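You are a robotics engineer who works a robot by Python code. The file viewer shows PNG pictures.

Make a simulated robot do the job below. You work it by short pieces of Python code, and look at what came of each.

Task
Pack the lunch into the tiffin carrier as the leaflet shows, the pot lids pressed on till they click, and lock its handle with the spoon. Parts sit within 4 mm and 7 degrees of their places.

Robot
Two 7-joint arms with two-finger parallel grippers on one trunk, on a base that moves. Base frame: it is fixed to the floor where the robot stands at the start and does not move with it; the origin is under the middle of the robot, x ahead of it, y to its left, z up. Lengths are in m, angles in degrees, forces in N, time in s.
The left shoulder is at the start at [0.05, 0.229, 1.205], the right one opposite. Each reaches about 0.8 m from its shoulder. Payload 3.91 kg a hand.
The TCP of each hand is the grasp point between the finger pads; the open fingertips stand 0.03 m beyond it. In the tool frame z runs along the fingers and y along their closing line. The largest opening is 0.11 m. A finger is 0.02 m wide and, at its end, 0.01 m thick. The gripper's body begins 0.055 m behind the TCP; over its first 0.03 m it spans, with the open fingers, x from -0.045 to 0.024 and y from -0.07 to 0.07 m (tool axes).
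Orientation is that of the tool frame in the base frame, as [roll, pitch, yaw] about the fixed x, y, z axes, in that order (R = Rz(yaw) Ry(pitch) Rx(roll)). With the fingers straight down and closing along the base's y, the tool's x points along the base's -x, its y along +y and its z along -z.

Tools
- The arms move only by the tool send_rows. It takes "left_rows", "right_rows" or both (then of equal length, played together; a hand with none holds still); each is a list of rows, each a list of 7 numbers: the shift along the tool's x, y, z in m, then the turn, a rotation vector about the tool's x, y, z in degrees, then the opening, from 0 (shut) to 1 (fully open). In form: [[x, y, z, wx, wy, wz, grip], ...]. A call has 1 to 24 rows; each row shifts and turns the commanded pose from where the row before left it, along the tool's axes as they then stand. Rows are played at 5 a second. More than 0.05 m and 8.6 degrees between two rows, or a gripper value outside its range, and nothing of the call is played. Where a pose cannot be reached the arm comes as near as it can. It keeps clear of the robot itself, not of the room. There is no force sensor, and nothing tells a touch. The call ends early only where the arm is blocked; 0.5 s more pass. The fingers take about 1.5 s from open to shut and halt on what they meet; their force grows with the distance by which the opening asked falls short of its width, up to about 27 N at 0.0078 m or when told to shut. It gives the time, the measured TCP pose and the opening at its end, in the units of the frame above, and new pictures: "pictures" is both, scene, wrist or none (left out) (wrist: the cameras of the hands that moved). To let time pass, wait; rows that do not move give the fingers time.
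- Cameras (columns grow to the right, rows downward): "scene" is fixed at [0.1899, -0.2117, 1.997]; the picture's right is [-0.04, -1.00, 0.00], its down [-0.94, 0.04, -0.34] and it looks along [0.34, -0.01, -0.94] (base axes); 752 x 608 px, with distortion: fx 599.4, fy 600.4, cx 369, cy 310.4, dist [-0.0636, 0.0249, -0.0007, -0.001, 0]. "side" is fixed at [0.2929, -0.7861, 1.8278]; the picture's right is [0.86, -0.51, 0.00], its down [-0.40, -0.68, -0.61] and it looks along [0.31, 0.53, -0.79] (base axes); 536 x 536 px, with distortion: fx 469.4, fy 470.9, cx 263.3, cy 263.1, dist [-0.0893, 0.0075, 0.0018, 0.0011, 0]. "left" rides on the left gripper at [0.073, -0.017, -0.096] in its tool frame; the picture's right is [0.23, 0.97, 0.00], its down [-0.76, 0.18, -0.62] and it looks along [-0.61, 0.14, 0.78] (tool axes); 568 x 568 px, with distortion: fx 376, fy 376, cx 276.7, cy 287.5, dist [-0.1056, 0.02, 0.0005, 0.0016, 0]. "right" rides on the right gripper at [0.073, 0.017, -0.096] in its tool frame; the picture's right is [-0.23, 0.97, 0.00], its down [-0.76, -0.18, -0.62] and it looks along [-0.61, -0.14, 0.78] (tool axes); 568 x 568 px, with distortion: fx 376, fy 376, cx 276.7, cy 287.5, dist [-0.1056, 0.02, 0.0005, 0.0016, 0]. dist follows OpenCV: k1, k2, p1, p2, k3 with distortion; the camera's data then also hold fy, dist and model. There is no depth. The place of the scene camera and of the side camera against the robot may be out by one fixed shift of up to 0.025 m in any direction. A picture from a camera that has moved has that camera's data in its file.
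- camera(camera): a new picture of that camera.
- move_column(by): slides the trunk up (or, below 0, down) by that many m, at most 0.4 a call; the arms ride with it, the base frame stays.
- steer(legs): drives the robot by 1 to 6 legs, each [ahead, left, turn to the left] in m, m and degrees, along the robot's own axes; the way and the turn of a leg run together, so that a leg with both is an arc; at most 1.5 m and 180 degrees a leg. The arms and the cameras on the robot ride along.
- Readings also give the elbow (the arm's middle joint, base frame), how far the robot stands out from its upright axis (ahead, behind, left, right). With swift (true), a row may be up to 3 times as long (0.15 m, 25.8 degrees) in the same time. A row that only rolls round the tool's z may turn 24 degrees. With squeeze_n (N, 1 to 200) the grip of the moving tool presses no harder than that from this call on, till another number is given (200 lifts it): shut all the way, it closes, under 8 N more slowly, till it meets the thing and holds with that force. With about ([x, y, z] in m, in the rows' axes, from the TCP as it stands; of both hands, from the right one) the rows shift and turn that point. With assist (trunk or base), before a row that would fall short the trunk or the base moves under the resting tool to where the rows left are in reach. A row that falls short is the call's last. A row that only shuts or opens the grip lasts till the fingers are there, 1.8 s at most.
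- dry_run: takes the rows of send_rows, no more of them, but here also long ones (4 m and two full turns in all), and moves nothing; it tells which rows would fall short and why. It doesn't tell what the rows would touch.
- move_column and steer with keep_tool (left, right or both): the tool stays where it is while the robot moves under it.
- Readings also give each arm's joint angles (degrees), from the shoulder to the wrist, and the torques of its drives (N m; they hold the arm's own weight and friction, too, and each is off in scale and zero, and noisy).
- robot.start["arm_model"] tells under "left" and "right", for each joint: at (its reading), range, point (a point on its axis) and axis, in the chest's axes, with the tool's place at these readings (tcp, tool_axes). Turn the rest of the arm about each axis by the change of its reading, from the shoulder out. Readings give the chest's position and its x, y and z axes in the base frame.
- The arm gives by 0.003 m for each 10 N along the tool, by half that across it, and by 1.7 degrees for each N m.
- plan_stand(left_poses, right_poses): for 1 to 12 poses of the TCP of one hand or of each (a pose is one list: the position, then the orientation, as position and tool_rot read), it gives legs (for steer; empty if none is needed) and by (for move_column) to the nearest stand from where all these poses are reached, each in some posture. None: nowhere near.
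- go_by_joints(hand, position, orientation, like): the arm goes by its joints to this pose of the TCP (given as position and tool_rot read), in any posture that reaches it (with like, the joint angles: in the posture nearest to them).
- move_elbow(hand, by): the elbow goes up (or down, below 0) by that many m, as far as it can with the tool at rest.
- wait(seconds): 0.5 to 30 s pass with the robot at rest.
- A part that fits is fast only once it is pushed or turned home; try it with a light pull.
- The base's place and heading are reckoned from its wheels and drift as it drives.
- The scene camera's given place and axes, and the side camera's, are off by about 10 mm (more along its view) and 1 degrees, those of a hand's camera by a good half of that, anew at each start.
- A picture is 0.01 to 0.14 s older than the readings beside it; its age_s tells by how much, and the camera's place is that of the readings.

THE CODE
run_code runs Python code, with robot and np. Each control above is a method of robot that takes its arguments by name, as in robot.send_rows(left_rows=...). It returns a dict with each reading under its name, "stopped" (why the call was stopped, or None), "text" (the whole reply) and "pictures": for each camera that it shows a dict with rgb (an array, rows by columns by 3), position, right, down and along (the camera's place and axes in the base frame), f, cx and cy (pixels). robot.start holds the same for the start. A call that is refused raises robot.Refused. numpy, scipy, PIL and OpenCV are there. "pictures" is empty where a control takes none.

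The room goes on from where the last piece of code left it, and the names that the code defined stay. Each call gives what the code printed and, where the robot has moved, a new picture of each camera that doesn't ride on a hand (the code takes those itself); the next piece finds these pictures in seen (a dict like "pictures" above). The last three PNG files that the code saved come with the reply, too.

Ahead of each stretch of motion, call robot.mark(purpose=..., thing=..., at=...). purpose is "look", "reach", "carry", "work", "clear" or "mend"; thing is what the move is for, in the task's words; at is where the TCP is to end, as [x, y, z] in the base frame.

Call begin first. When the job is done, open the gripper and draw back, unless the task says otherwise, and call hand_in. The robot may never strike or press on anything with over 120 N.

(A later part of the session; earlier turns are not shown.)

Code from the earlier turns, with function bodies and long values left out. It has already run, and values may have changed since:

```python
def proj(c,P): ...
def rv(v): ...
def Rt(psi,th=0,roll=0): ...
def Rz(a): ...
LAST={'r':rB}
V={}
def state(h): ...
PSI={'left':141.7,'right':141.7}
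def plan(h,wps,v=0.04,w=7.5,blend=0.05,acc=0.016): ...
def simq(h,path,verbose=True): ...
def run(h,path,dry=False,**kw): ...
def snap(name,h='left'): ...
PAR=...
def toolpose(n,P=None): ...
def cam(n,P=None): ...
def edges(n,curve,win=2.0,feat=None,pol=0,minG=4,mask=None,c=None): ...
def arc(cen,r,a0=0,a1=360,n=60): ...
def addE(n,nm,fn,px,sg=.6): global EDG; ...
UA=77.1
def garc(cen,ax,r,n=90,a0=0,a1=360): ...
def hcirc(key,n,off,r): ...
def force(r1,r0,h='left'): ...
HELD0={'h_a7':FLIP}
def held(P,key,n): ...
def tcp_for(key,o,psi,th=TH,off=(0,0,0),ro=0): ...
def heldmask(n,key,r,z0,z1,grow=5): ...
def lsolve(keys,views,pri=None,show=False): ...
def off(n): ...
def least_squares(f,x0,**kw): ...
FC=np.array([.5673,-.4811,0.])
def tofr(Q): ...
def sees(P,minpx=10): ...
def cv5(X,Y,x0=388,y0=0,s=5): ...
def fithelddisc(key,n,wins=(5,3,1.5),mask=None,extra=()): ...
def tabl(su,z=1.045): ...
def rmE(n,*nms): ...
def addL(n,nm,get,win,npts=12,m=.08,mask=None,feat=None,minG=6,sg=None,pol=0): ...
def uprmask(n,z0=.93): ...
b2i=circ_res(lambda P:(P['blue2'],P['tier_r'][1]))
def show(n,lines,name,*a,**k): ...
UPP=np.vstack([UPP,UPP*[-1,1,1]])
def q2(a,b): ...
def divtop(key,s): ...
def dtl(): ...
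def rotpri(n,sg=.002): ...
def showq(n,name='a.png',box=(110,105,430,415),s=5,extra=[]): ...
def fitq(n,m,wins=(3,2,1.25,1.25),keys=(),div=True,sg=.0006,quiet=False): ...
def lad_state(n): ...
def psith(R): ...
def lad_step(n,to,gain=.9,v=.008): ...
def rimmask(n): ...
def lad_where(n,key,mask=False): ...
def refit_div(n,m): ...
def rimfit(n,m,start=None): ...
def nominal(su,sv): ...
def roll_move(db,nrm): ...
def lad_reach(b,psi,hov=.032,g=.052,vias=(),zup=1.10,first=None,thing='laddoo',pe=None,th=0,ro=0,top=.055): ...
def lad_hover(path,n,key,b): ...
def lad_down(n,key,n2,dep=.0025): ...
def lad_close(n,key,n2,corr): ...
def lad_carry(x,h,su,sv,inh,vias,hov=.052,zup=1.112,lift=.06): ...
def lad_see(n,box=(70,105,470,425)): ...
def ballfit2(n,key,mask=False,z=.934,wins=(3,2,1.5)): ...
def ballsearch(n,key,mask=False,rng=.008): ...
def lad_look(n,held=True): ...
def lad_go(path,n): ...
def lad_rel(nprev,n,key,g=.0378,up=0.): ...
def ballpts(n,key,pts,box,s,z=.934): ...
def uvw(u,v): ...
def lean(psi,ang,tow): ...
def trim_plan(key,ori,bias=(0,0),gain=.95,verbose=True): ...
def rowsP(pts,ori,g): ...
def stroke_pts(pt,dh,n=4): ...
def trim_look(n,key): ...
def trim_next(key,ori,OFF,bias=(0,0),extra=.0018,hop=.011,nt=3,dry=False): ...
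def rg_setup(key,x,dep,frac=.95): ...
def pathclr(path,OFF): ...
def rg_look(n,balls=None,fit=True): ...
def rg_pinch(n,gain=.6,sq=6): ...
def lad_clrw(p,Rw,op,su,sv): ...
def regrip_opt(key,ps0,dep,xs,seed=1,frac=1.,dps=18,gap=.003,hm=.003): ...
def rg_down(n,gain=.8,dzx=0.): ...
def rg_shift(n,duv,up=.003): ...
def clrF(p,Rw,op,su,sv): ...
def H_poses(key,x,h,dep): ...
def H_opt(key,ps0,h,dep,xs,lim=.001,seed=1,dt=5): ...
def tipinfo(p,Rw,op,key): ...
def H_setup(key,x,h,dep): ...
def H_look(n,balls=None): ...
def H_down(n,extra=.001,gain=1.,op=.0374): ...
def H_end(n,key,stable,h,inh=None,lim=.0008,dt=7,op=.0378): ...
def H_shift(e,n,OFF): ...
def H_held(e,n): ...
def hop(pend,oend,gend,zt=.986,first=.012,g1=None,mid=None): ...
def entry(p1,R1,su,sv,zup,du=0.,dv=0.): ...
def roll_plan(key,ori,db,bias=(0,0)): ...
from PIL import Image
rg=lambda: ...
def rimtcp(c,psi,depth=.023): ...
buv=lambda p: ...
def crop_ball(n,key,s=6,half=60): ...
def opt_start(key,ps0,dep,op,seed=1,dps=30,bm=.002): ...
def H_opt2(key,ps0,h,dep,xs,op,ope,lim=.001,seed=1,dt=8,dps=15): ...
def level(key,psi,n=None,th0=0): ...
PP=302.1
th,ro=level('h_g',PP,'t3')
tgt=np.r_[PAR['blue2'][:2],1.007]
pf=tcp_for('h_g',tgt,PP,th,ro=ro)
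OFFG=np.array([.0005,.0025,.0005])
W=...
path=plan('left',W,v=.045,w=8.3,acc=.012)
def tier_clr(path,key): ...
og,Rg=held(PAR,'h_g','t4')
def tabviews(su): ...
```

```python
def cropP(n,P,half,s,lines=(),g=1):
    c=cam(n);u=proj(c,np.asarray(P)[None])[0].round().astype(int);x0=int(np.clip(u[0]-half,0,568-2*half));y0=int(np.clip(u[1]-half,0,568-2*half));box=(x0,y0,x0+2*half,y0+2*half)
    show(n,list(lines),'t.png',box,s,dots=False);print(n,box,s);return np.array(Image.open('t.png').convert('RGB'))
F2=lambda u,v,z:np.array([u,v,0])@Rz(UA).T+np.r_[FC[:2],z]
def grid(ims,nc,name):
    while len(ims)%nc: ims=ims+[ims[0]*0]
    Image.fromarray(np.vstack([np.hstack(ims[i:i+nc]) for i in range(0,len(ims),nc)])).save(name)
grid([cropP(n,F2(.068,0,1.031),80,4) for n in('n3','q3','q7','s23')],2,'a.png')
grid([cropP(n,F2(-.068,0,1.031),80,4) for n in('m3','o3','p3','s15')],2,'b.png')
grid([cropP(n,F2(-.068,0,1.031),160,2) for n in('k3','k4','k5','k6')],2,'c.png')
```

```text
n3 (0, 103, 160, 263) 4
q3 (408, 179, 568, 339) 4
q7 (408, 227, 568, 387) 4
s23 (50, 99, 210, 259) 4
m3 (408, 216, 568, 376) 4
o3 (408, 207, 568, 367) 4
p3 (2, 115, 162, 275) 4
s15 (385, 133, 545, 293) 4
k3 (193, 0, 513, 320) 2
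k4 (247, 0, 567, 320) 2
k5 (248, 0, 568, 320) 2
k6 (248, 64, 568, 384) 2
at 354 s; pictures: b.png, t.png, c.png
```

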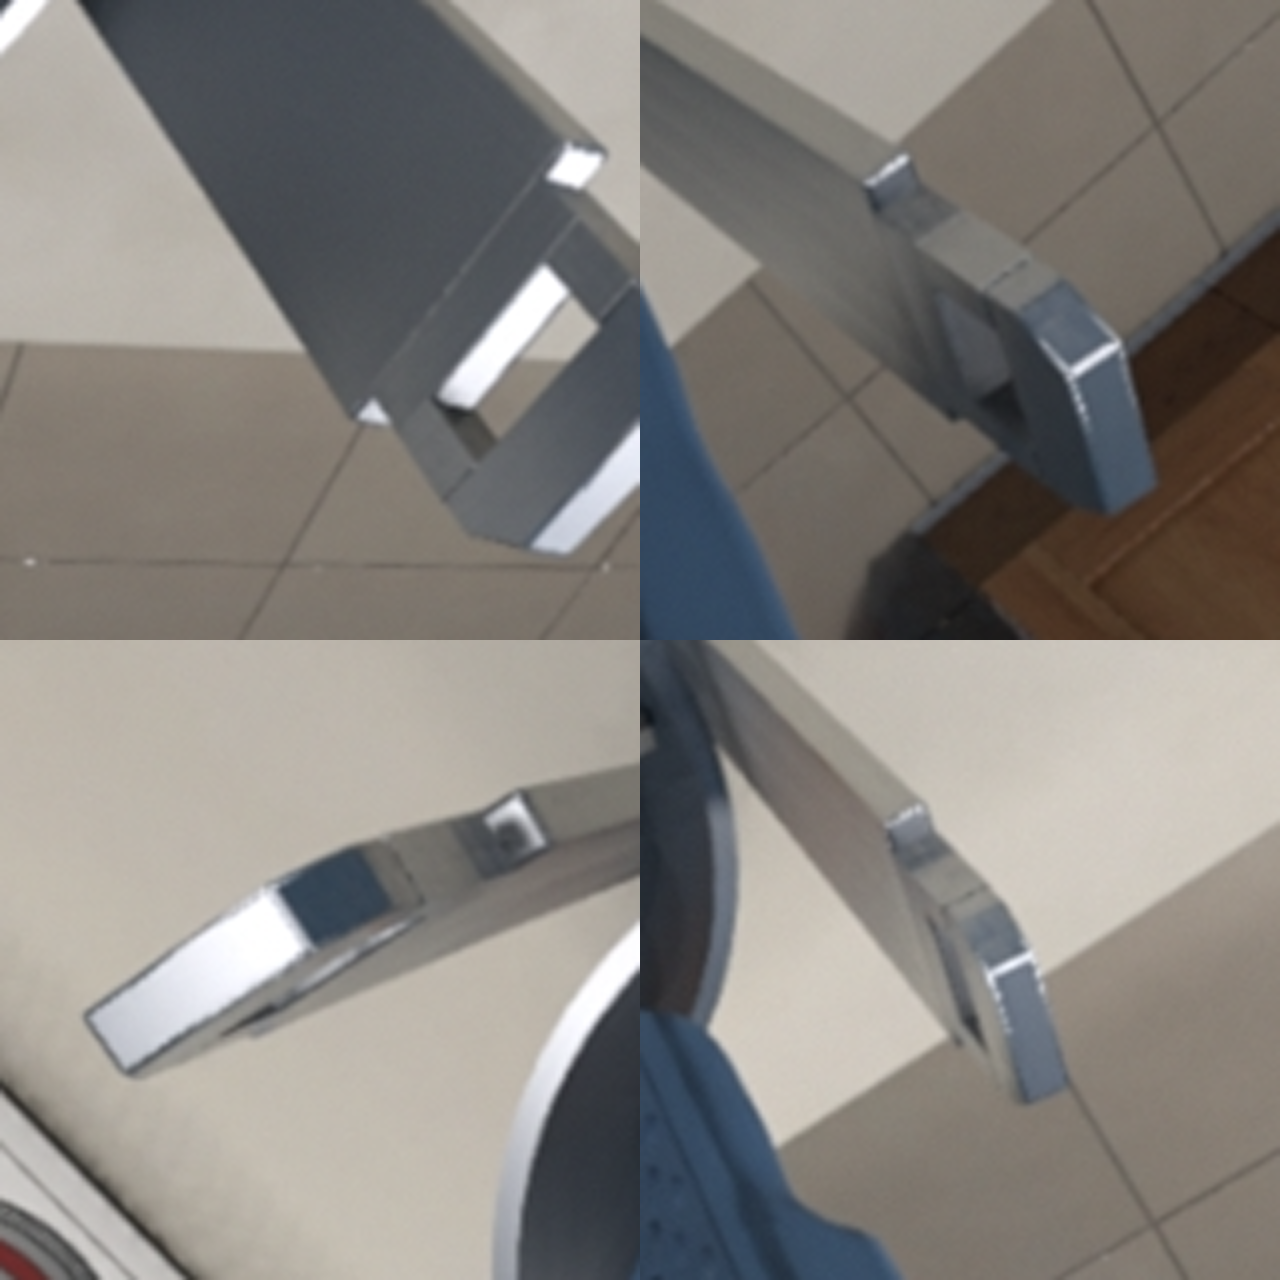

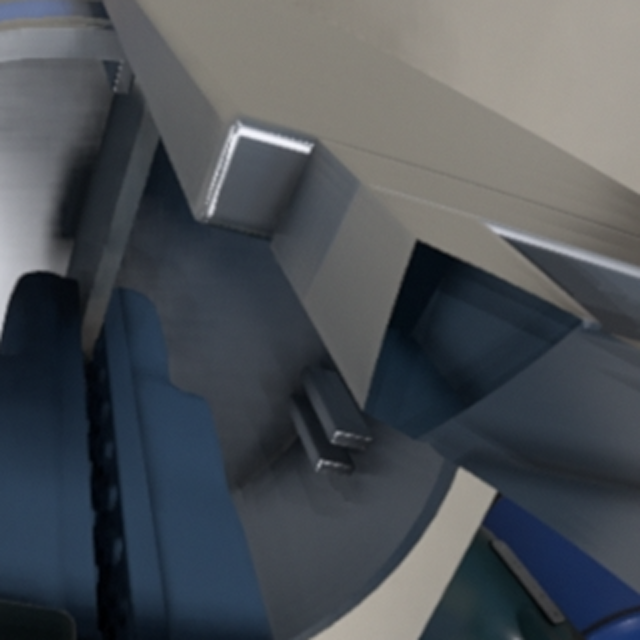

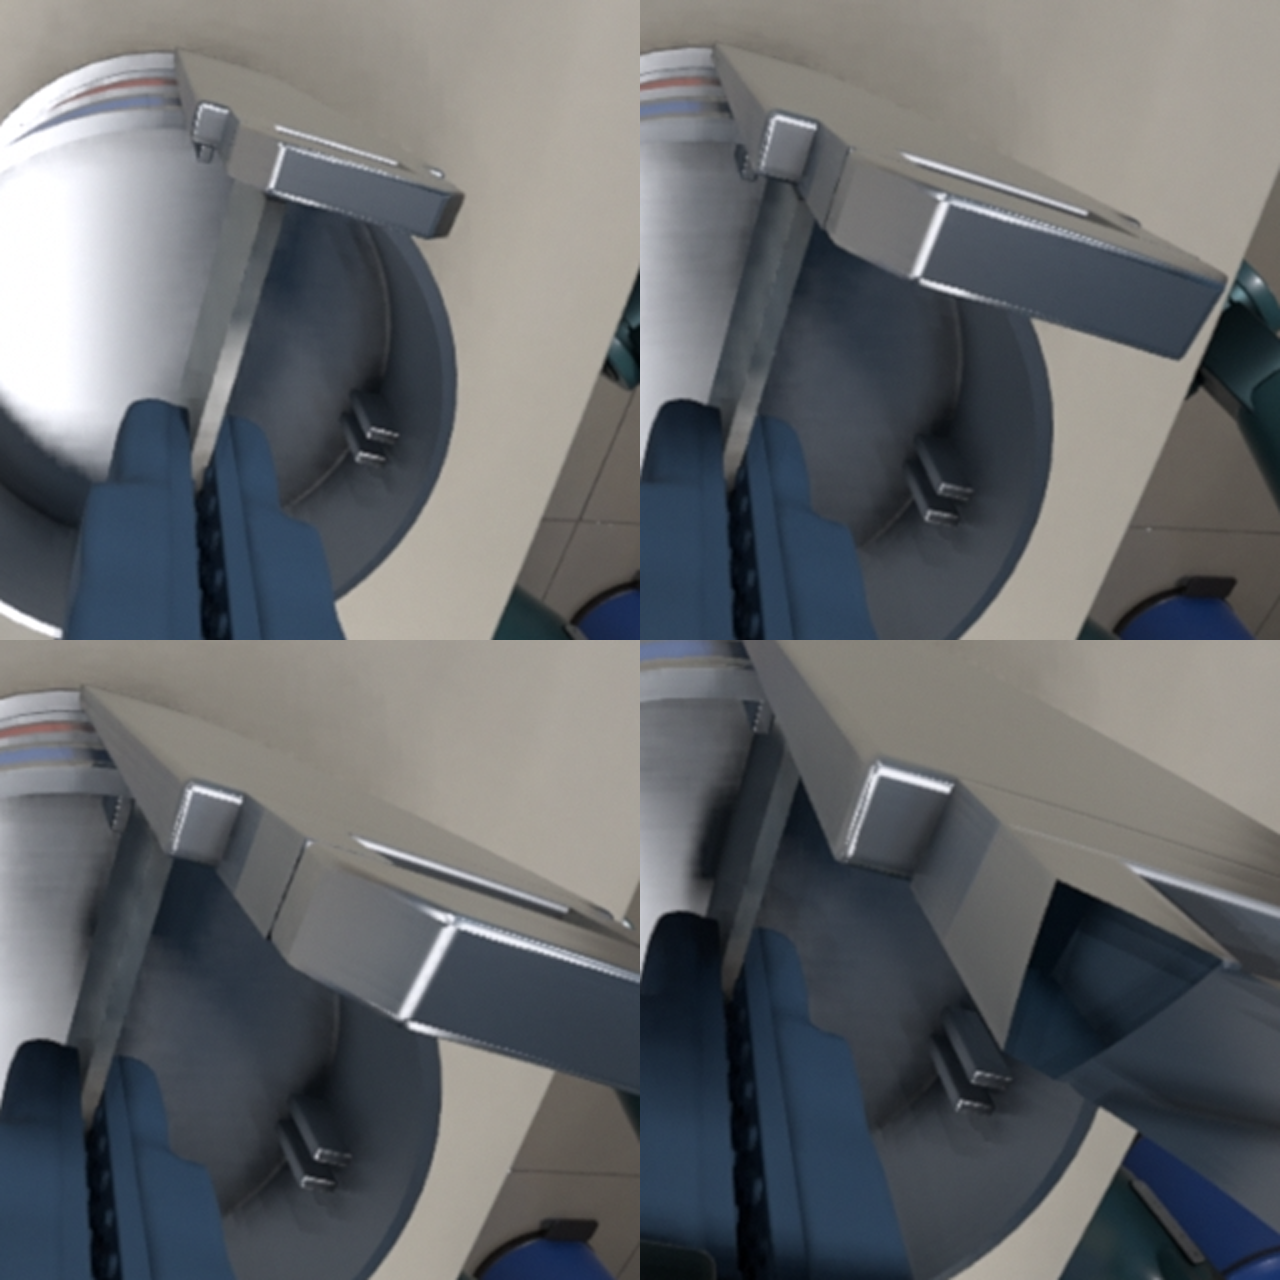

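```python
def cropP(n,P,half,s,lines=(),g=1):
    c=cam(n);u=proj(c,np.asarray(P)[None])[0].round().astype(int);x0=int(np.clip(u[0]-half,0,568-2*half));y0=int(np.clip(u[1]-half,0,568-2*half));box=(x0,y0,x0+2*half,y0+2*half)
    show(n,list(lines),'t.bmp',box,s,dots=False);print(n,box,s);return np.array(Image.open('t.bmp').convert('RGB'))
grid([cropP(n,F2(.068,0,1.031),80,4) for n in('n3','q3','s15','s23')],2,'a.png')
grid([cropP(n,F2(.068,0,1.025),160,2) for n in('q7','q8','s16','n4')],2,'b.png')
for n in('m3','o3','p3','s15','k3','k4','n3','q3','s23','q7','q8','s16'): print(n,round(psith(V[n]['cmd'][1])[0]),(PAR.get('v_'+n,np.zeros(6))*1000).round(1))
```

```text
n3 (0, 103, 160, 263) 4
q3 (408, 179, 568, 339) 4
s15 (89, 273, 249, 433) 4
s23 (50, 99, 210, 259) 4
q7 (248, 131, 568, 451) 2
q8 (248, 0, 568, 320) 2
s16 (0, 26, 320, 346) 2
n4 (0, 78, 320, 398) 2
m3 347 [-1.4 -0.7  0.6 -0.2  0.2 -0. ]
o3 301 [-1.  -1.1  0.9 -0.1 -0.2  2. ]
p3 214 [-1.3 -1.4  0.8 -0.1  0.  -0. ]
s15 302 [ 1.4 -1.   0.7 -0.1 -0.1  0. ]
k3 257 [-0.4 -0.7  1.1 -0.   0.2  0. ]
k4 257 [-0.7 -1.2  1.1 -0.   0.3  0. ]
n3 33 [-2.  -0.7  0.4  0.   0.1 -0.2]
q3 118 [-0.8 -1.4  0.4 -0.1  0.1 -0.1]
s23 27 [-1.  -0.8  0.5 -0.1  0.2  0. ]
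q7 118 [ 0.3 -1.1  0.7 -0.  -0.  -0. ]
q8 118 [-0.6 -1.   0.9  0.   0.1 -0. ]
s16 45 [ 0.2 -0.7  0.3  0.  -0.   0. ]
at 354 s; pictures: a.png, b.png
```

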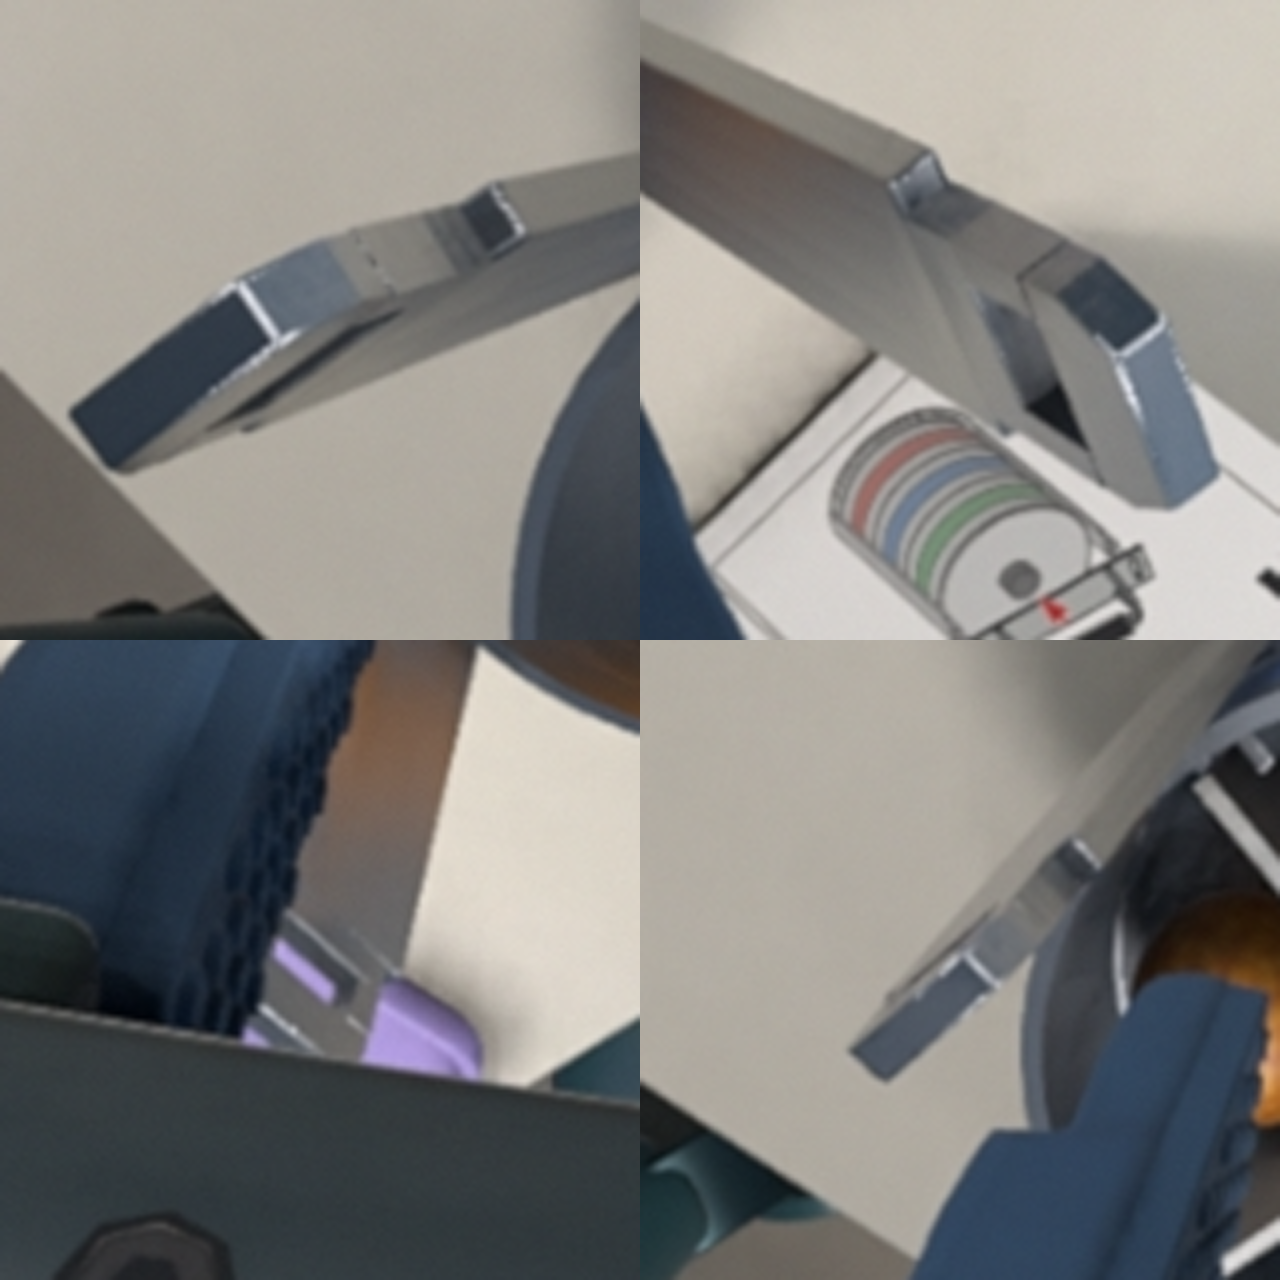

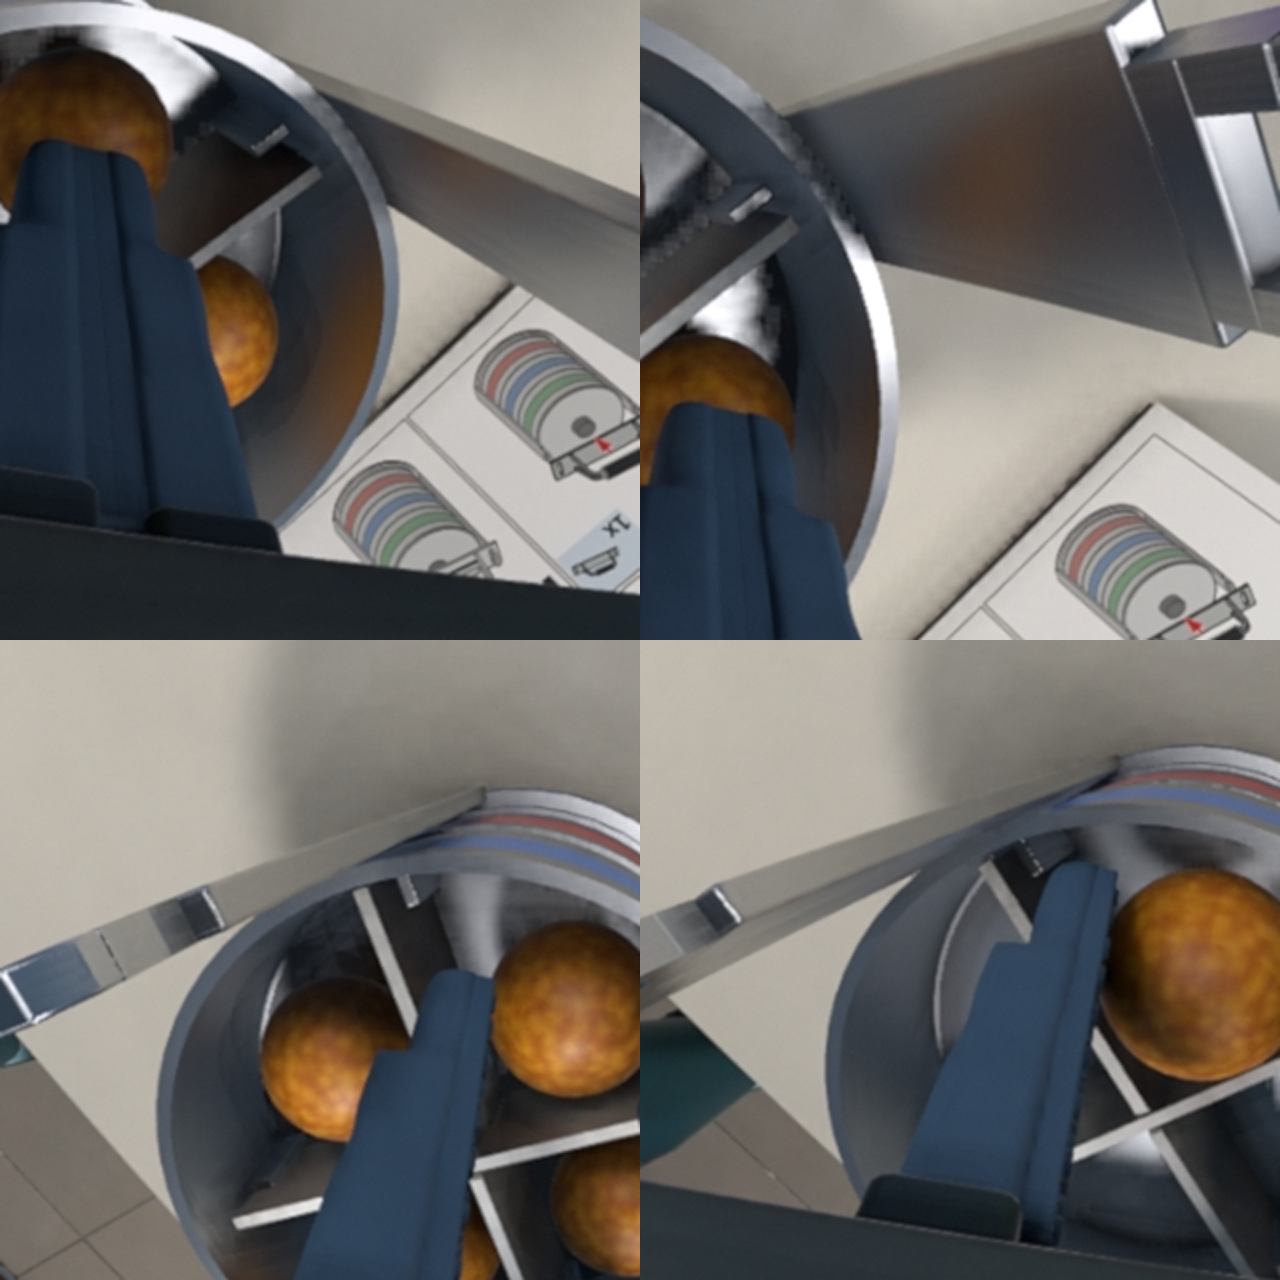

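```python
FO=[]
def fo(n,su,x0,y0,s,ox,oy,L):
    for kind,sv,io,X,Y in L: FO.append((n,su,kind,sv,io,np.array(cv5(X-ox,Y-oy,x0,y0,s))))
fo('m3',-1,408,216,4,0,0,[('sh',-1,0,567,141),('sh',-1,1,607,153),('tb',-1,1,585,189),('tb',-1,0,546,178),('sh',1,0,353,417),('tb',1,0,377,395),('h0',-1,0,545,263),('h0',1,0,436,398),('h0',1,1,468,412),('h1',-1,0,600,327),('h1',1,0,476,462),('ch',1,0,470,533),('top',1,0,530,545),('top',1,1,566,553)])
fo('o3',-1,408,207,4,640,0,[('sh',-1,0,866,184),('sh',-1,1,906,152),('ch',-1,0,1021,316),('ch',-1,1,1061,281),('top',-1,0,1072,372),('top',-1,1,1120,338),('top',1,0,1108,514),('top',1,1,1156,485),('sh',1,0,955,419)])
fo('p3',-1,2,115,4,0,640,[('sh',1,1,522,790),('sh',1,0,551,847),('ch',1,1,360,846),('ch',1,0,392,909),('top',1,1,274,888),('top',1,0,312,948),('top',-1,1,84,1016),('top',-1,0,128,1076)])
fo('s15',-1,385,133,4,640,640,[('sh',-1,0,886,822),('sh',-1,1,924,803),('top',-1,0,990,972),('top',-1,1,1031,953),('top',1,0,1025,1103),('top',1,1,1068,1088),('sh',1,0,960,1045)])
fo('k4',-1,247,0,2,640,0,[('sh',-1,1,772,110),('sh',-1,0,757,176),('tb',-1,1,820,121),('tb',-1,0,803,183),('top',-1,1,946,196),('top',-1,0,916,280),('top',1,1,1225,279),('top',1,0,1180,359)])
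fo('n3',1,0,103,4,0,0,[('sh',-1,1,496,182),('sh',-1,0,527,234),('ch',-1,1,329,238),('ch',-1,0,361,297),('top',-1,1,240,284),('top',-1,0,280,343),('top',1,1,69,412),('top',1,0,113,469)])
fo('q3',1,408,179,4,640,0,[('sh',1,0,888,184),('sh',1,1,932,150),('hl',1,0,1018,277),('hl',1,1,1066,243),('ch',1,0,1055,291),('ch',1,1,1101,258),('top',1,0,1117,354),('top',1,1,1165,318),('top',-1,0,1171,508),('top',-1,1,1219,472),('h0',-1,0,1025,407)])
fo('s23',1,50,99,4,640,640,[('sh',-1,1,1079,838),('sh',-1,0,1101,866),('top',-1,1,968,953),('top',-1,0,998,985),('top',1,1,849,1050),('top',1,0,885,1081)])
fo('q8',1,248,0,2,640,0,[('sh',1,0,1106,27),('sh',-1,0,1222,346),('tb',1,0,1124,68),('tb',1,1,1166,37),('h0',1,0,1196,117),('h0',-1,0,1254,287)])
fo('s16',1,0,26,2,0,640,[('sh',-1,1,207,886),('sh',-1,0,226,925),('top',-1,1,4,973),('top',-1,0,33,1022),('ch',-1,1,78,937),('ch',-1,0,98,986),('hl',-1,1,101,931),('hl',-1,0,124,977)])
TN=['Ui','t','wu','zs','wt','z0','z1','wh','zc','wtop','ztop']
def tabpt(T,su,kind,sv,io):
    d=dict(zip(TN,T));w,z={'sh':(d['wu'],d['zs']),'tb':(d['wt'],d['zs']),'h0':(d['wh'],d['z0']),'h1':(d['wh'],d['z1']),'hl':(d['wt'],d['z1']),'ch':(d['wt'],d['zc']),'top':(d['wtop'],d['ztop'])}[kind]
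    return np.array([su*(d['Ui']+io*d['t']),sv*w,z])
def fw(F,q): return np.asarray(q)@Rz(np.degrees(F[2])).T+np.r_[F[:2],0]
FV=sorted({o[0] for o in FO})
def ffit(x,ret=False):
    T=x[:11];Fo=x[11:14];Fn=x[14:17];dv=x[17:].reshape(-1,3);r=[];R=[]
    for n,su,kind,sv,io,px in FO:
        F=Fn if n[0]=='s' else Fo;e=proj(CC[n],(fw(F,tabpt(T,su,kind,sv,io))-dv[FV.index(n)])[None])[0]-px;r.append(e/.7);R.append((n,kind,sv,io,e.round(1)))
    if ret: return R
    return np.r_[np.concatenate(r),dv.ravel()/.0003,(Fo-Fn)/[.001,.001,.02]]
CC={n:cam(n) for n in FV}
x0=np.r_[.066,.004,.013,1.022,.0095,1.027,1.035,.0065,1.038,.007,1.0435,FC[:2],np.radians(UA),FC[:2],np.radians(UA),np.zeros(3*len(FV))]
s=least_squares(ffit,x0,x_scale=.001,loss='soft_l1');TAB=s.x[:11].copy();FOLD=s.x[11:14].copy();FNEW=s.x[14:17].copy()
print(dict(zip(TN,(TAB*1000).round(2))));print(FOLD[:2]*1000,np.degrees(FOLD[2]),FNEW[:2]*1000,np.degrees(FNEW[2]));print(dict(zip(FV,(s.x[17:].reshape(-1,3)*1000).round(1).tolist())))
print([r for r in ffit(s.x,True) if np.abs(r[-1]).max()>1.3])
```

```text
{'Ui': np.float64(66.15), 't': np.float64(3.48), 'wu': np.float64(12.65), 'zs': np.float64(1025.84), 'wt': np.float64(9.78), 'z0': np.float64(1030.69), 'z1': np.float64(1037.05), 'wh': np.float64(6.2), 'zc': np.float64(1039.97), 'wtop': np.float64(6.9), 'ztop': np.float64(1043.95)}
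[ 566.65638197 -481.56705328] 76.4129536679384 [ 568.28257346 -481.6914877 ] 76.4857762976366
{'k4': [-0.2, -0.3, -0.2], 'm3': [0.5, -0.3, 0.0], 'n3': [0.0, 0.0, -0.0], 'o3': [0.1, 0.0, -0.2], 'p3': [0.2, 0.3, 0.1], 'q3': [0.0, 0.1, 0.1], 'q8': [-1.2, 0.0, 0.1], 's15': [-0.1, 0.1, 0.0], 's16': [-0.4, -0.1, 0.2], 's23': [0.5, -0.0, -0.2]}
[('m3', 'tb', 1, 0, array([-0.6, -1.5])), ('m3', 'h0', 1, 1, array([ 1.6, -1.2])), ('k4', 'sh', -1, 0, array([ 0.4, -2.9])), ('k4', 'top', 1, 1, array([-0.3,  4.4])), ('s23', 'top', 1, 1, array([1.4, 0. ])), ('s16', 'ch', -1, 1, array([-1.6,  1.6])), ('s16', 'ch', -1, 0, array([2.1, 1.2]))]
at 354 s; pictures: none, as the robot has not moved
```

```python
PAR['F']=FNEW.copy();TD=dict(zip(TN,TAB))
def tablines(su,F=None):
    F=PAR['F'] if F is None else F;L=[];T=lambda k,sv,io:fw(F,tabpt(TAB,su,k,sv,io))
    for io in(0,1):
        L.append(np.array([T(k,sv,io) for k,sv in(('sh',-1),('tb',-1),('ch',-1),('top',-1),('top',1),('ch',1),('tb',1),('sh',1))]))
        L.append(np.array([T(k,sv,io) for k,sv in(('h0',-1),('h0',1),('h1',1),('h1',-1),('h0',-1))]))
        for sv in(1,-1): L.append(np.array([T('sh',sv,io),T('sh',sv,io)-[0,0,.06]]))
    for sv in(1,-1):
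        for k in('sh','ch','top'): L.append(np.array([T(k,sv,0),T(k,sv,1)]))
    return L
def tabtop(su): return [np.array([fw(PAR['F'],tabpt(TAB,su,'top',sv,io)) for sv,io in((-1,0),(-1,1),(1,1),(1,0),(-1,0))])]
fuv=lambda p:((np.asarray(p)-np.r_[PAR['F'][:2],0])@Rz(np.degrees(PAR['F'][2]))*1000).round(2)
print(fuv(PAR['blue2']))
show('t4',tabtop(-1)+[arc(PAR['blue2'],r_) for r_ in PAR['tier_r']],'a.png',(220,0,340,130),9,dots=False)
```

```text
[  0.78   0.99 961.  ]
at 354 s; pictures: a.png
```

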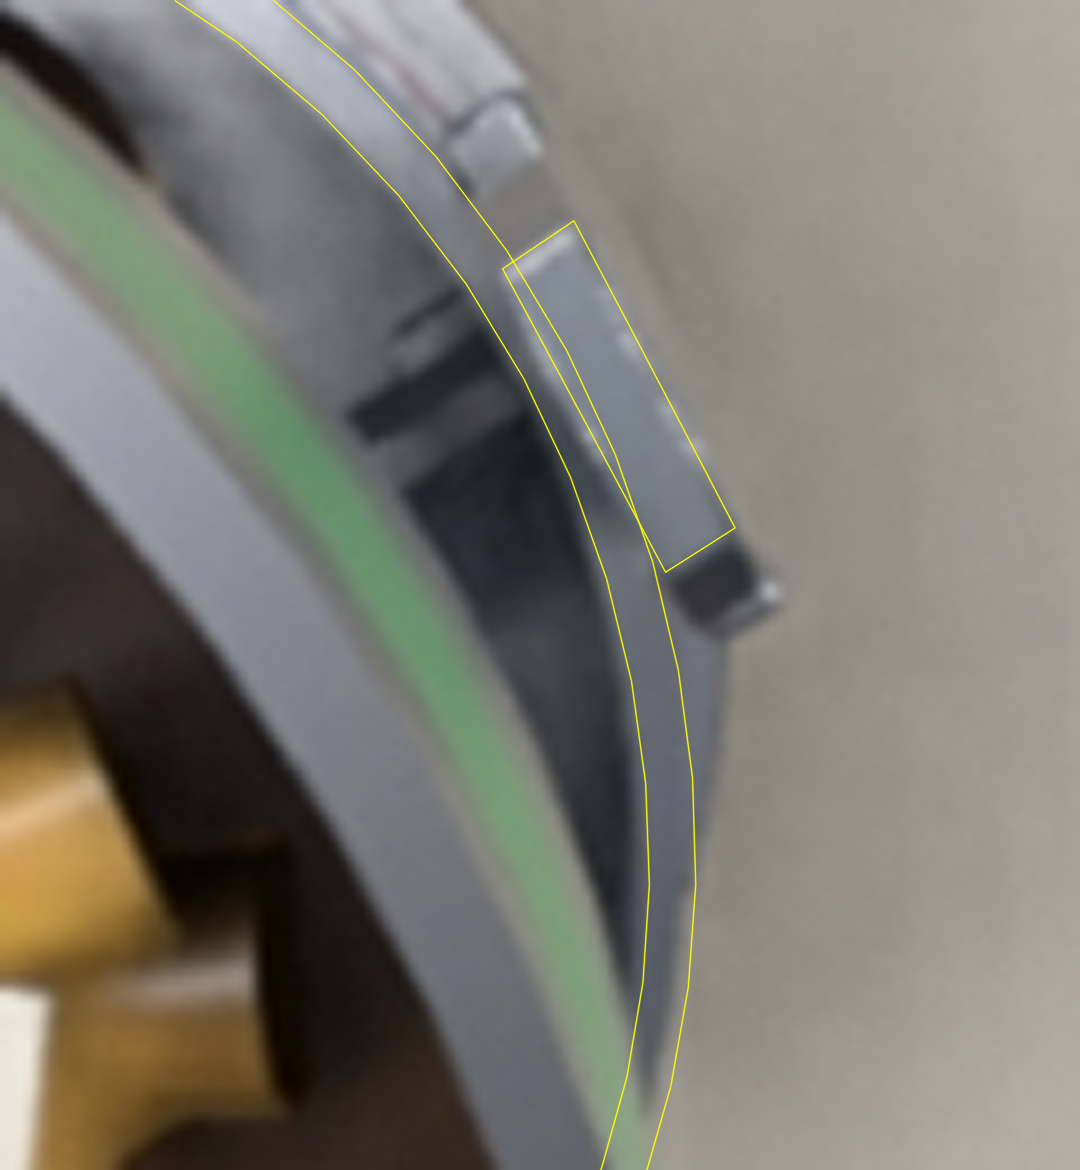

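```python
def tabedge(su,a,b): return lambda P:(fw(P['F'],tabpt(TAB,su,*a)),fw(P['F'],tabpt(TAB,su,*b)))
def tabadd(n,su,w,mask=None):
    k=0
    for i,(a,b,npts) in enumerate(((('top',-1,0),('top',1,0),10),(('top',-1,1),('top',1,1),10),(('top',-1,0),('top',-1,1),4),(('top',1,0),('top',1,1),4))):
        k+=addL(n,f'tab{su}_{i}',tabedge(su,a,b),w,npts=npts,m=.12 if npts>4 else .25,mask=mask,minG=4,sg=.5)
    return k
def greenfit(n,wins=(2.5,1.5,1.2),blue=True,start=None):
    PAR['v_'+n]=np.zeros(6) if start is None else start.copy();fithelddisc('h_g',n);rmE(n,'ho','hi')
    m=heldmask(n,'h_g',.0646,0,-.05,3)
    for w in wins:
        tabadd(n,-1,w,m)
        if blue: rmE(n,'b2i');addE(n,'b2i',b2i,edges(n,arc(PAR['blue2'],PAR['tier_r'][1],n=200),w,mask=m|uprmask(n,1.02),minG=3))
        lsolve(['v_'+n],[n],pri=rotpri(n,.001))
    og,Rg=held(PAR,'h_g',n);bot=og-Rg[:,2]*.05
    print('view',(PAR['v_'+n]*1000).round(1),'top',fuv(og),'bottom',fuv(bot),'tilt uv',np.degrees(Rg[:,2]@Rz(UA))[:2].round(2),'off',(off(n)*1000).round(1));return og,Rg
og,Rg=greenfit('t4')
show('t4',tabtop(-1)+[arc(PAR['blue2'],r_) for r_ in PAR['tier_r']]+[garc(og-Rg[:,2]*z,Rg[:,2],.0644,200) for z in(0,.046)],'a.png',(220,0,340,130),9)
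```

```text
h_g [  0.49 -62.34  21.34] [-1.47  0.14 -0.  ]
t4 ho 57 mean -0.02 rms 0.17
t4 hi 63 mean 0.01 rms 0.11
view [-0.1 -0.5 -0.5  0.2  0.3  0.3] top [   3.31    0.73 1105.92] bottom [   3.31    1.21 1055.92] tilt uv [-0.01 -0.55] off [-0.3  0.1  1.1]
at 354 s; pictures: a.png
```

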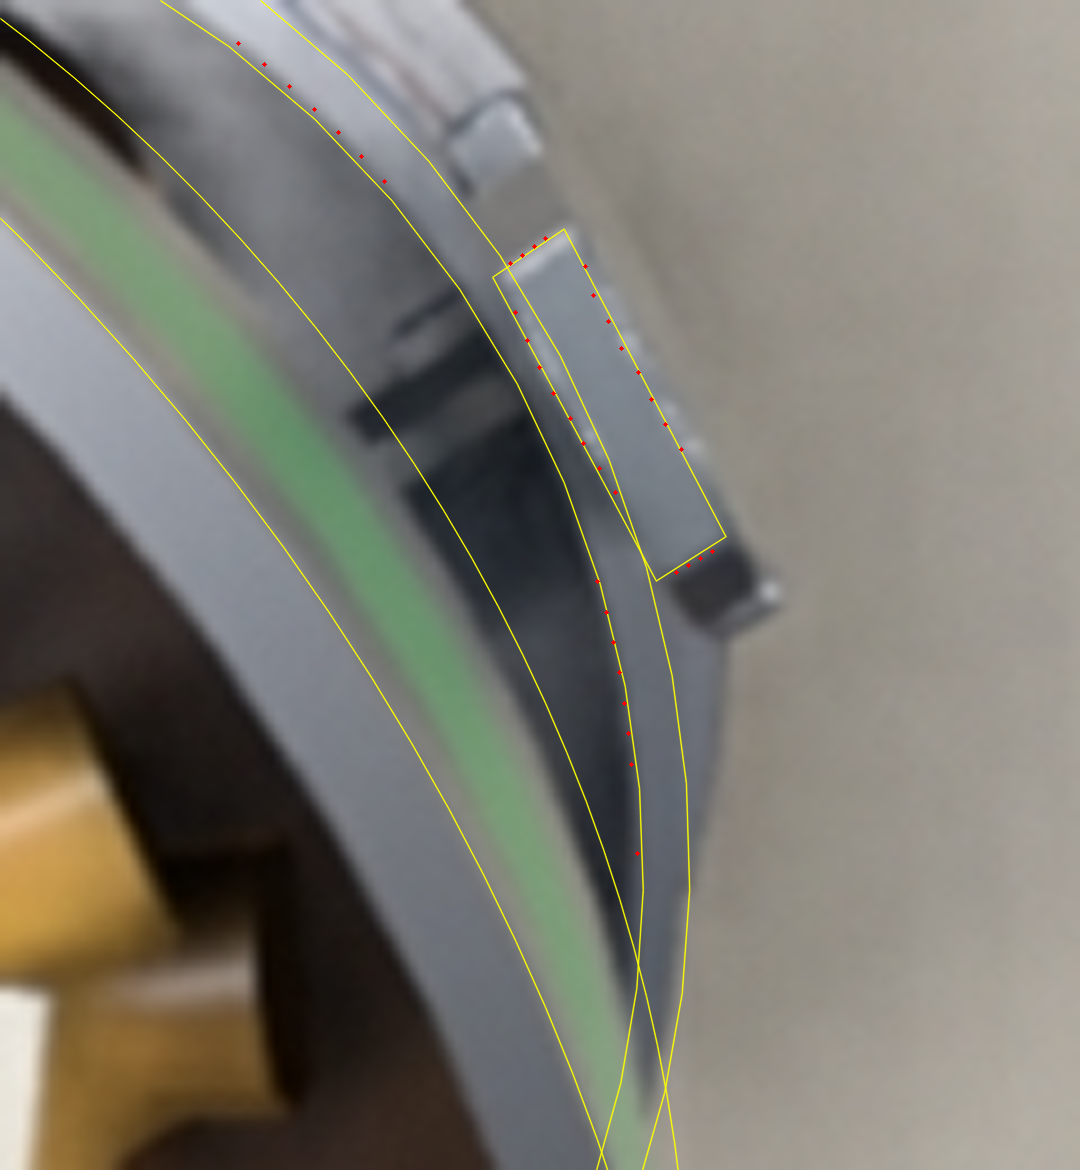

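```python
def move_held(key,n,tgt,zoff=-.05,fr=(.5,1),lev=True,bias=np.zeros(3),psi=None,frz=None,g=0.):
    p,Rw=toolpose(n);o_,Ro=held(PAR,key,n);cur=o_+Ro[:,2]*zoff;loc=(cur-p)@Rw
    p0,ps,th,ro=state('left');o0=np.array([PSI['left'],th,ro]);o1=o0.copy()
    if psi is not None: o1[0]=psi
    if lev: o1[1:]=level(key,o1[0],n)
    R1=Rt(*o1)@Rt(*o0).T@Rw;p1=p0+(tgt-R1@loc-p)+bias;frz=fr if frz is None else frz
    print('move',((p1-p0)@Rz(UA)*1000).round(1),(o1-o0).round(2))
    return np.array([np.r_[p0+(p1-p0)*[s,s,sz],o0+(o1-o0)*s,g] for s,sz in zip(fr,frz)])
path=move_held('h_g','t4',fw(PAR['F'],[.0009,.001,1.046]),fr=(.5,.9,1),frz=(.3,.75,1))
r0=LAST['r'];r=run('left',path);print(force(r,r0));snap('t5');og,Rg=greenfit('t5')
gshow=lambda n,box=(220,0,360,150),s=7:show(n,tabtop(-1)+[arc(PAR['blue2'],r_) for r_ in PAR['tier_r']]+[garc(og-Rg[:,2]*z,Rg[:,2],.0644,200) for z in(0,.046)],'a.png',box,s)
gshow('t5')
```

```text
move [ -2.4   0.5 -10.3] [ 0.   -0.4   0.38]
t=354.9 read-cmd [ 0.23 -0.92  0.24  0.04  0.42  0.1 ] open 0.0038 q [105.6, 0.5, -94.7, 61.1, -75.2, 94.7, 40.8] chestz 1.2007 ["left joints allow a turn about the tool's z of: [210.0, -130.0]"]
[ 0.2  1.6 -0.6]
t5 cam-cmd [-0.13 -1.67  0.12 -0.06  0.38  0.09]
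h_g [  0.45 -62.33  21.45] [-1.41  0.06 -0.  ]
t5 ho 50 mean 0.01 rms 0.27
t5 hi 63 mean -0.01 rms 0.13
view [ 0.8 -0.6 -1.6  0.3  0.   0.1] top [  -0.32    0.18 1095.49] bottom [  -0.27    0.14 1045.49] tilt uv [-0.05  0.05] off [-0.9  1.5  1.5]
at 355 s; pictures: scene, side, a.png
```

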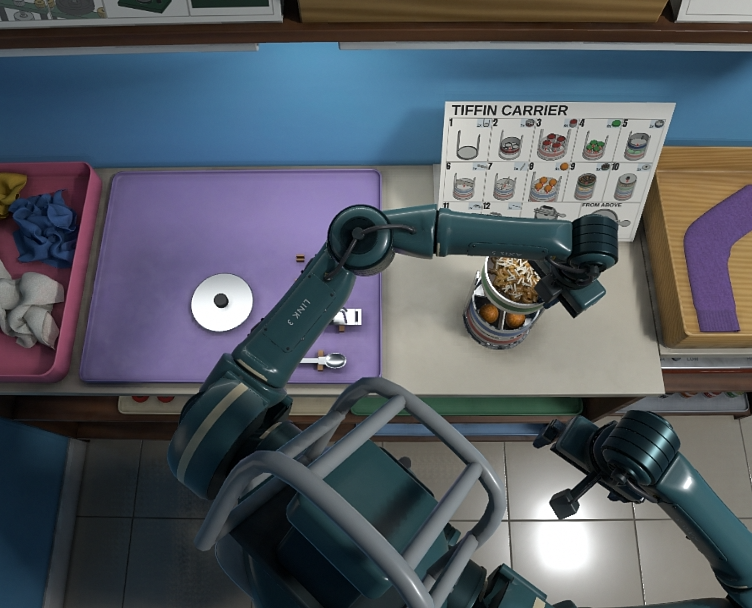

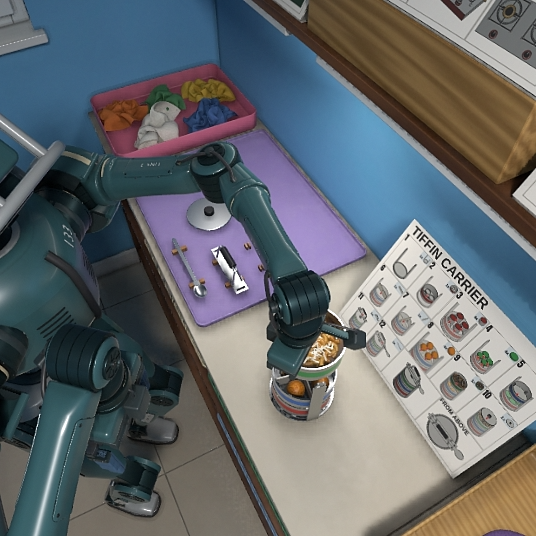

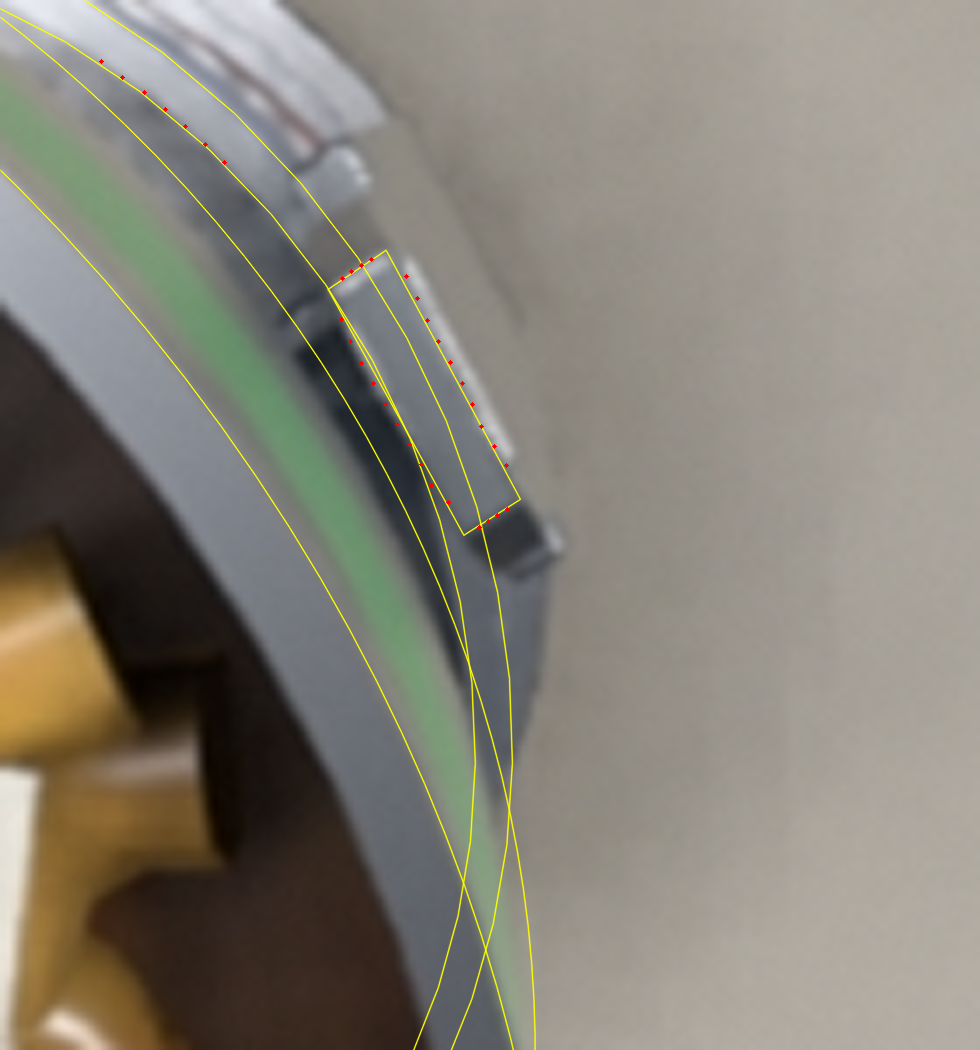

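```python
path=move_held('h_g','t5',fw(PAR['F'],[.0005,.001,.9655]),fr=(.3,.6,.8,1,1,1,1,1),frz=(.04,.12,.26,.45,.65,.83,.95,1))
r0=LAST['r'];r=run('left',path);print(force(r,r0));snap('t6');PAR['v_t6']=PAR['v_t5']*[1,1,0,0,0,0]
show('t6',tablines(-1)+[garc(*hcirc('h_g','t6',[0,0,0],r_)(PAR),200) for r_ in PAR['tier_r']],'a.png',(180,0,460,300),4,dots=False)
```

```text
move [  0.8   0.8 -79.9] [ 0.   -0.   -0.07]
t=356.8 read-cmd [-0.29 -0.72  1.25  0.08  0.36  0.1 ] open 0.0038 q [98.7, 1.7, -98.6, 65.5, -79.6, 87.3, 43.3] chestz 1.2007 ["left joints allow a turn about the tool's z of: [210.0, -130.0]"]
[ 1.7 -1.2 -0.4]
t6 cam-cmd [-0.14 -0.02  1.51  0.07  0.32  0.08]
at 357 s; pictures: scene, side, a.png
```

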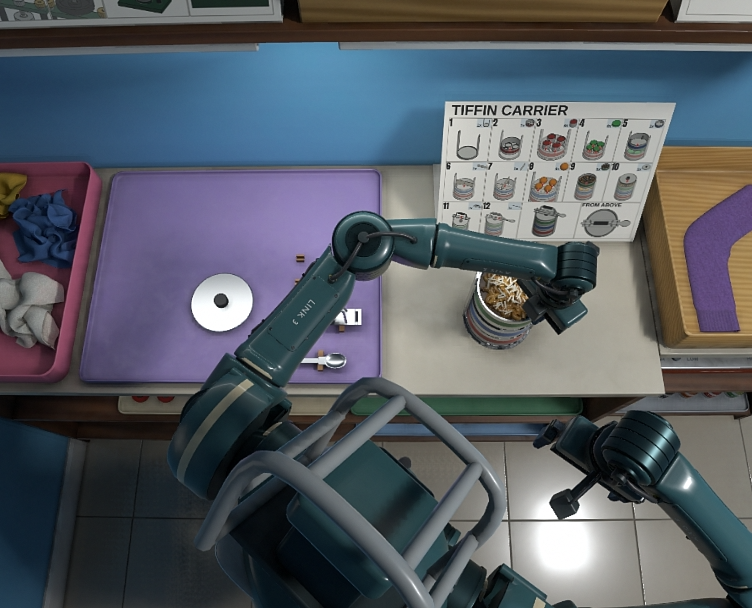

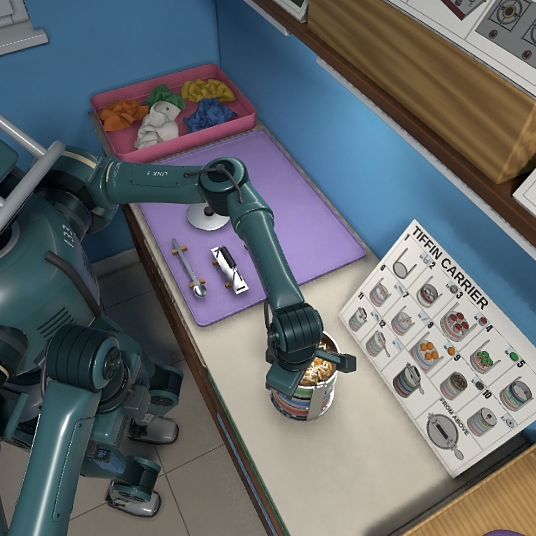

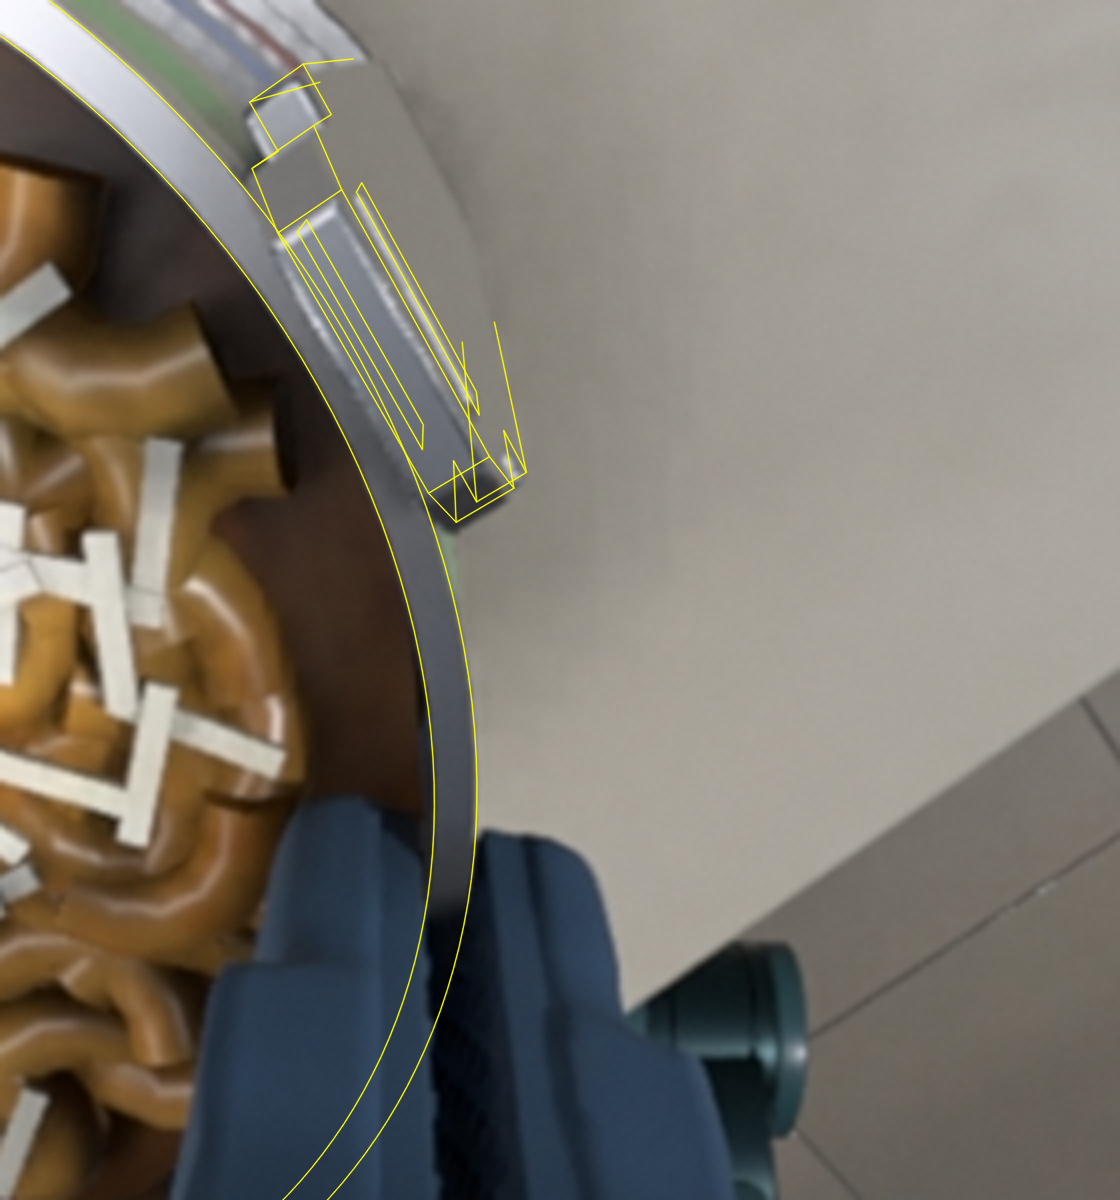

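```python
def ptfit(n,obs,sg=.001):
    def f(x):
        P=dict(PAR);P['v_'+n]=np.r_[x,0,0,0];c=cam(n,P);return np.r_[np.concatenate([(proj(c,np.asarray(q)[None])[0]-px)/.5 for q,px in obs]),x/sg]
    s=least_squares(f,np.zeros(3),x_scale=.001);PAR['v_'+n]=np.r_[s.x,0,0,0];print('view',(s.x*1000).round(1),'res',(s.fun[:-3]*.5).round(1))
TP=lambda su,k,sv,io:fw(PAR['F'],tabpt(TAB,su,k,sv,io))
ptfit('t6',[(TP(-1,*k),cv5(X,Y,180,0,4)) for k,X,Y in((('top',-1,0),273,245),(('top',-1,1),336,203),(('top',1,0),425,498),(('top',1,1),484,461),(('sh',-1,0),244,116),(('sh',-1,1),299,80),(('ch',1,0),450,531))])
fithelddisc('h_g','t6',mask=uprmask('t6',1.02));rmE('t6','ho','hi');og,Rg=held(PAR,'h_g','t6')
print('top',fuv(og),'bottom',fuv(og-Rg[:,2]*.05),'tilt',np.degrees(Rg[:,2]@Rz(UA))[:2].round(2),'off',(off('t6')*1000).round(1))
show('t6',tabtop(-1)+[arc(PAR['blue2'],.0644,n=200)]+[garc(og-Rg[:,2]*z,Rg[:,2],.0644,200) for z in(0,.046)],'a.png',(160,0,340,160),6,dots=False)
```

```text
view [ 1.1 -1.3  1.2] res [ 0.2  0.1  0.2  0.  -0.7  0.6 -0.5  0.8  0.7 -0.4  0.1 -0.7 -0.  -0.6]
h_g [  0.44 -62.33  21.49] [-1.35  0.06 -0.  ]
t6 ho 44 mean -0.03 rms 0.15
t6 hi 61 mean 0.03 rms 0.13
top [   0.5     0.87 1019.1 ] bottom [  0.58   0.81 969.1 ] tilt [-0.09  0.07] off [-1.   1.5 -2.1]
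at 357 s; pictures: a.png
```

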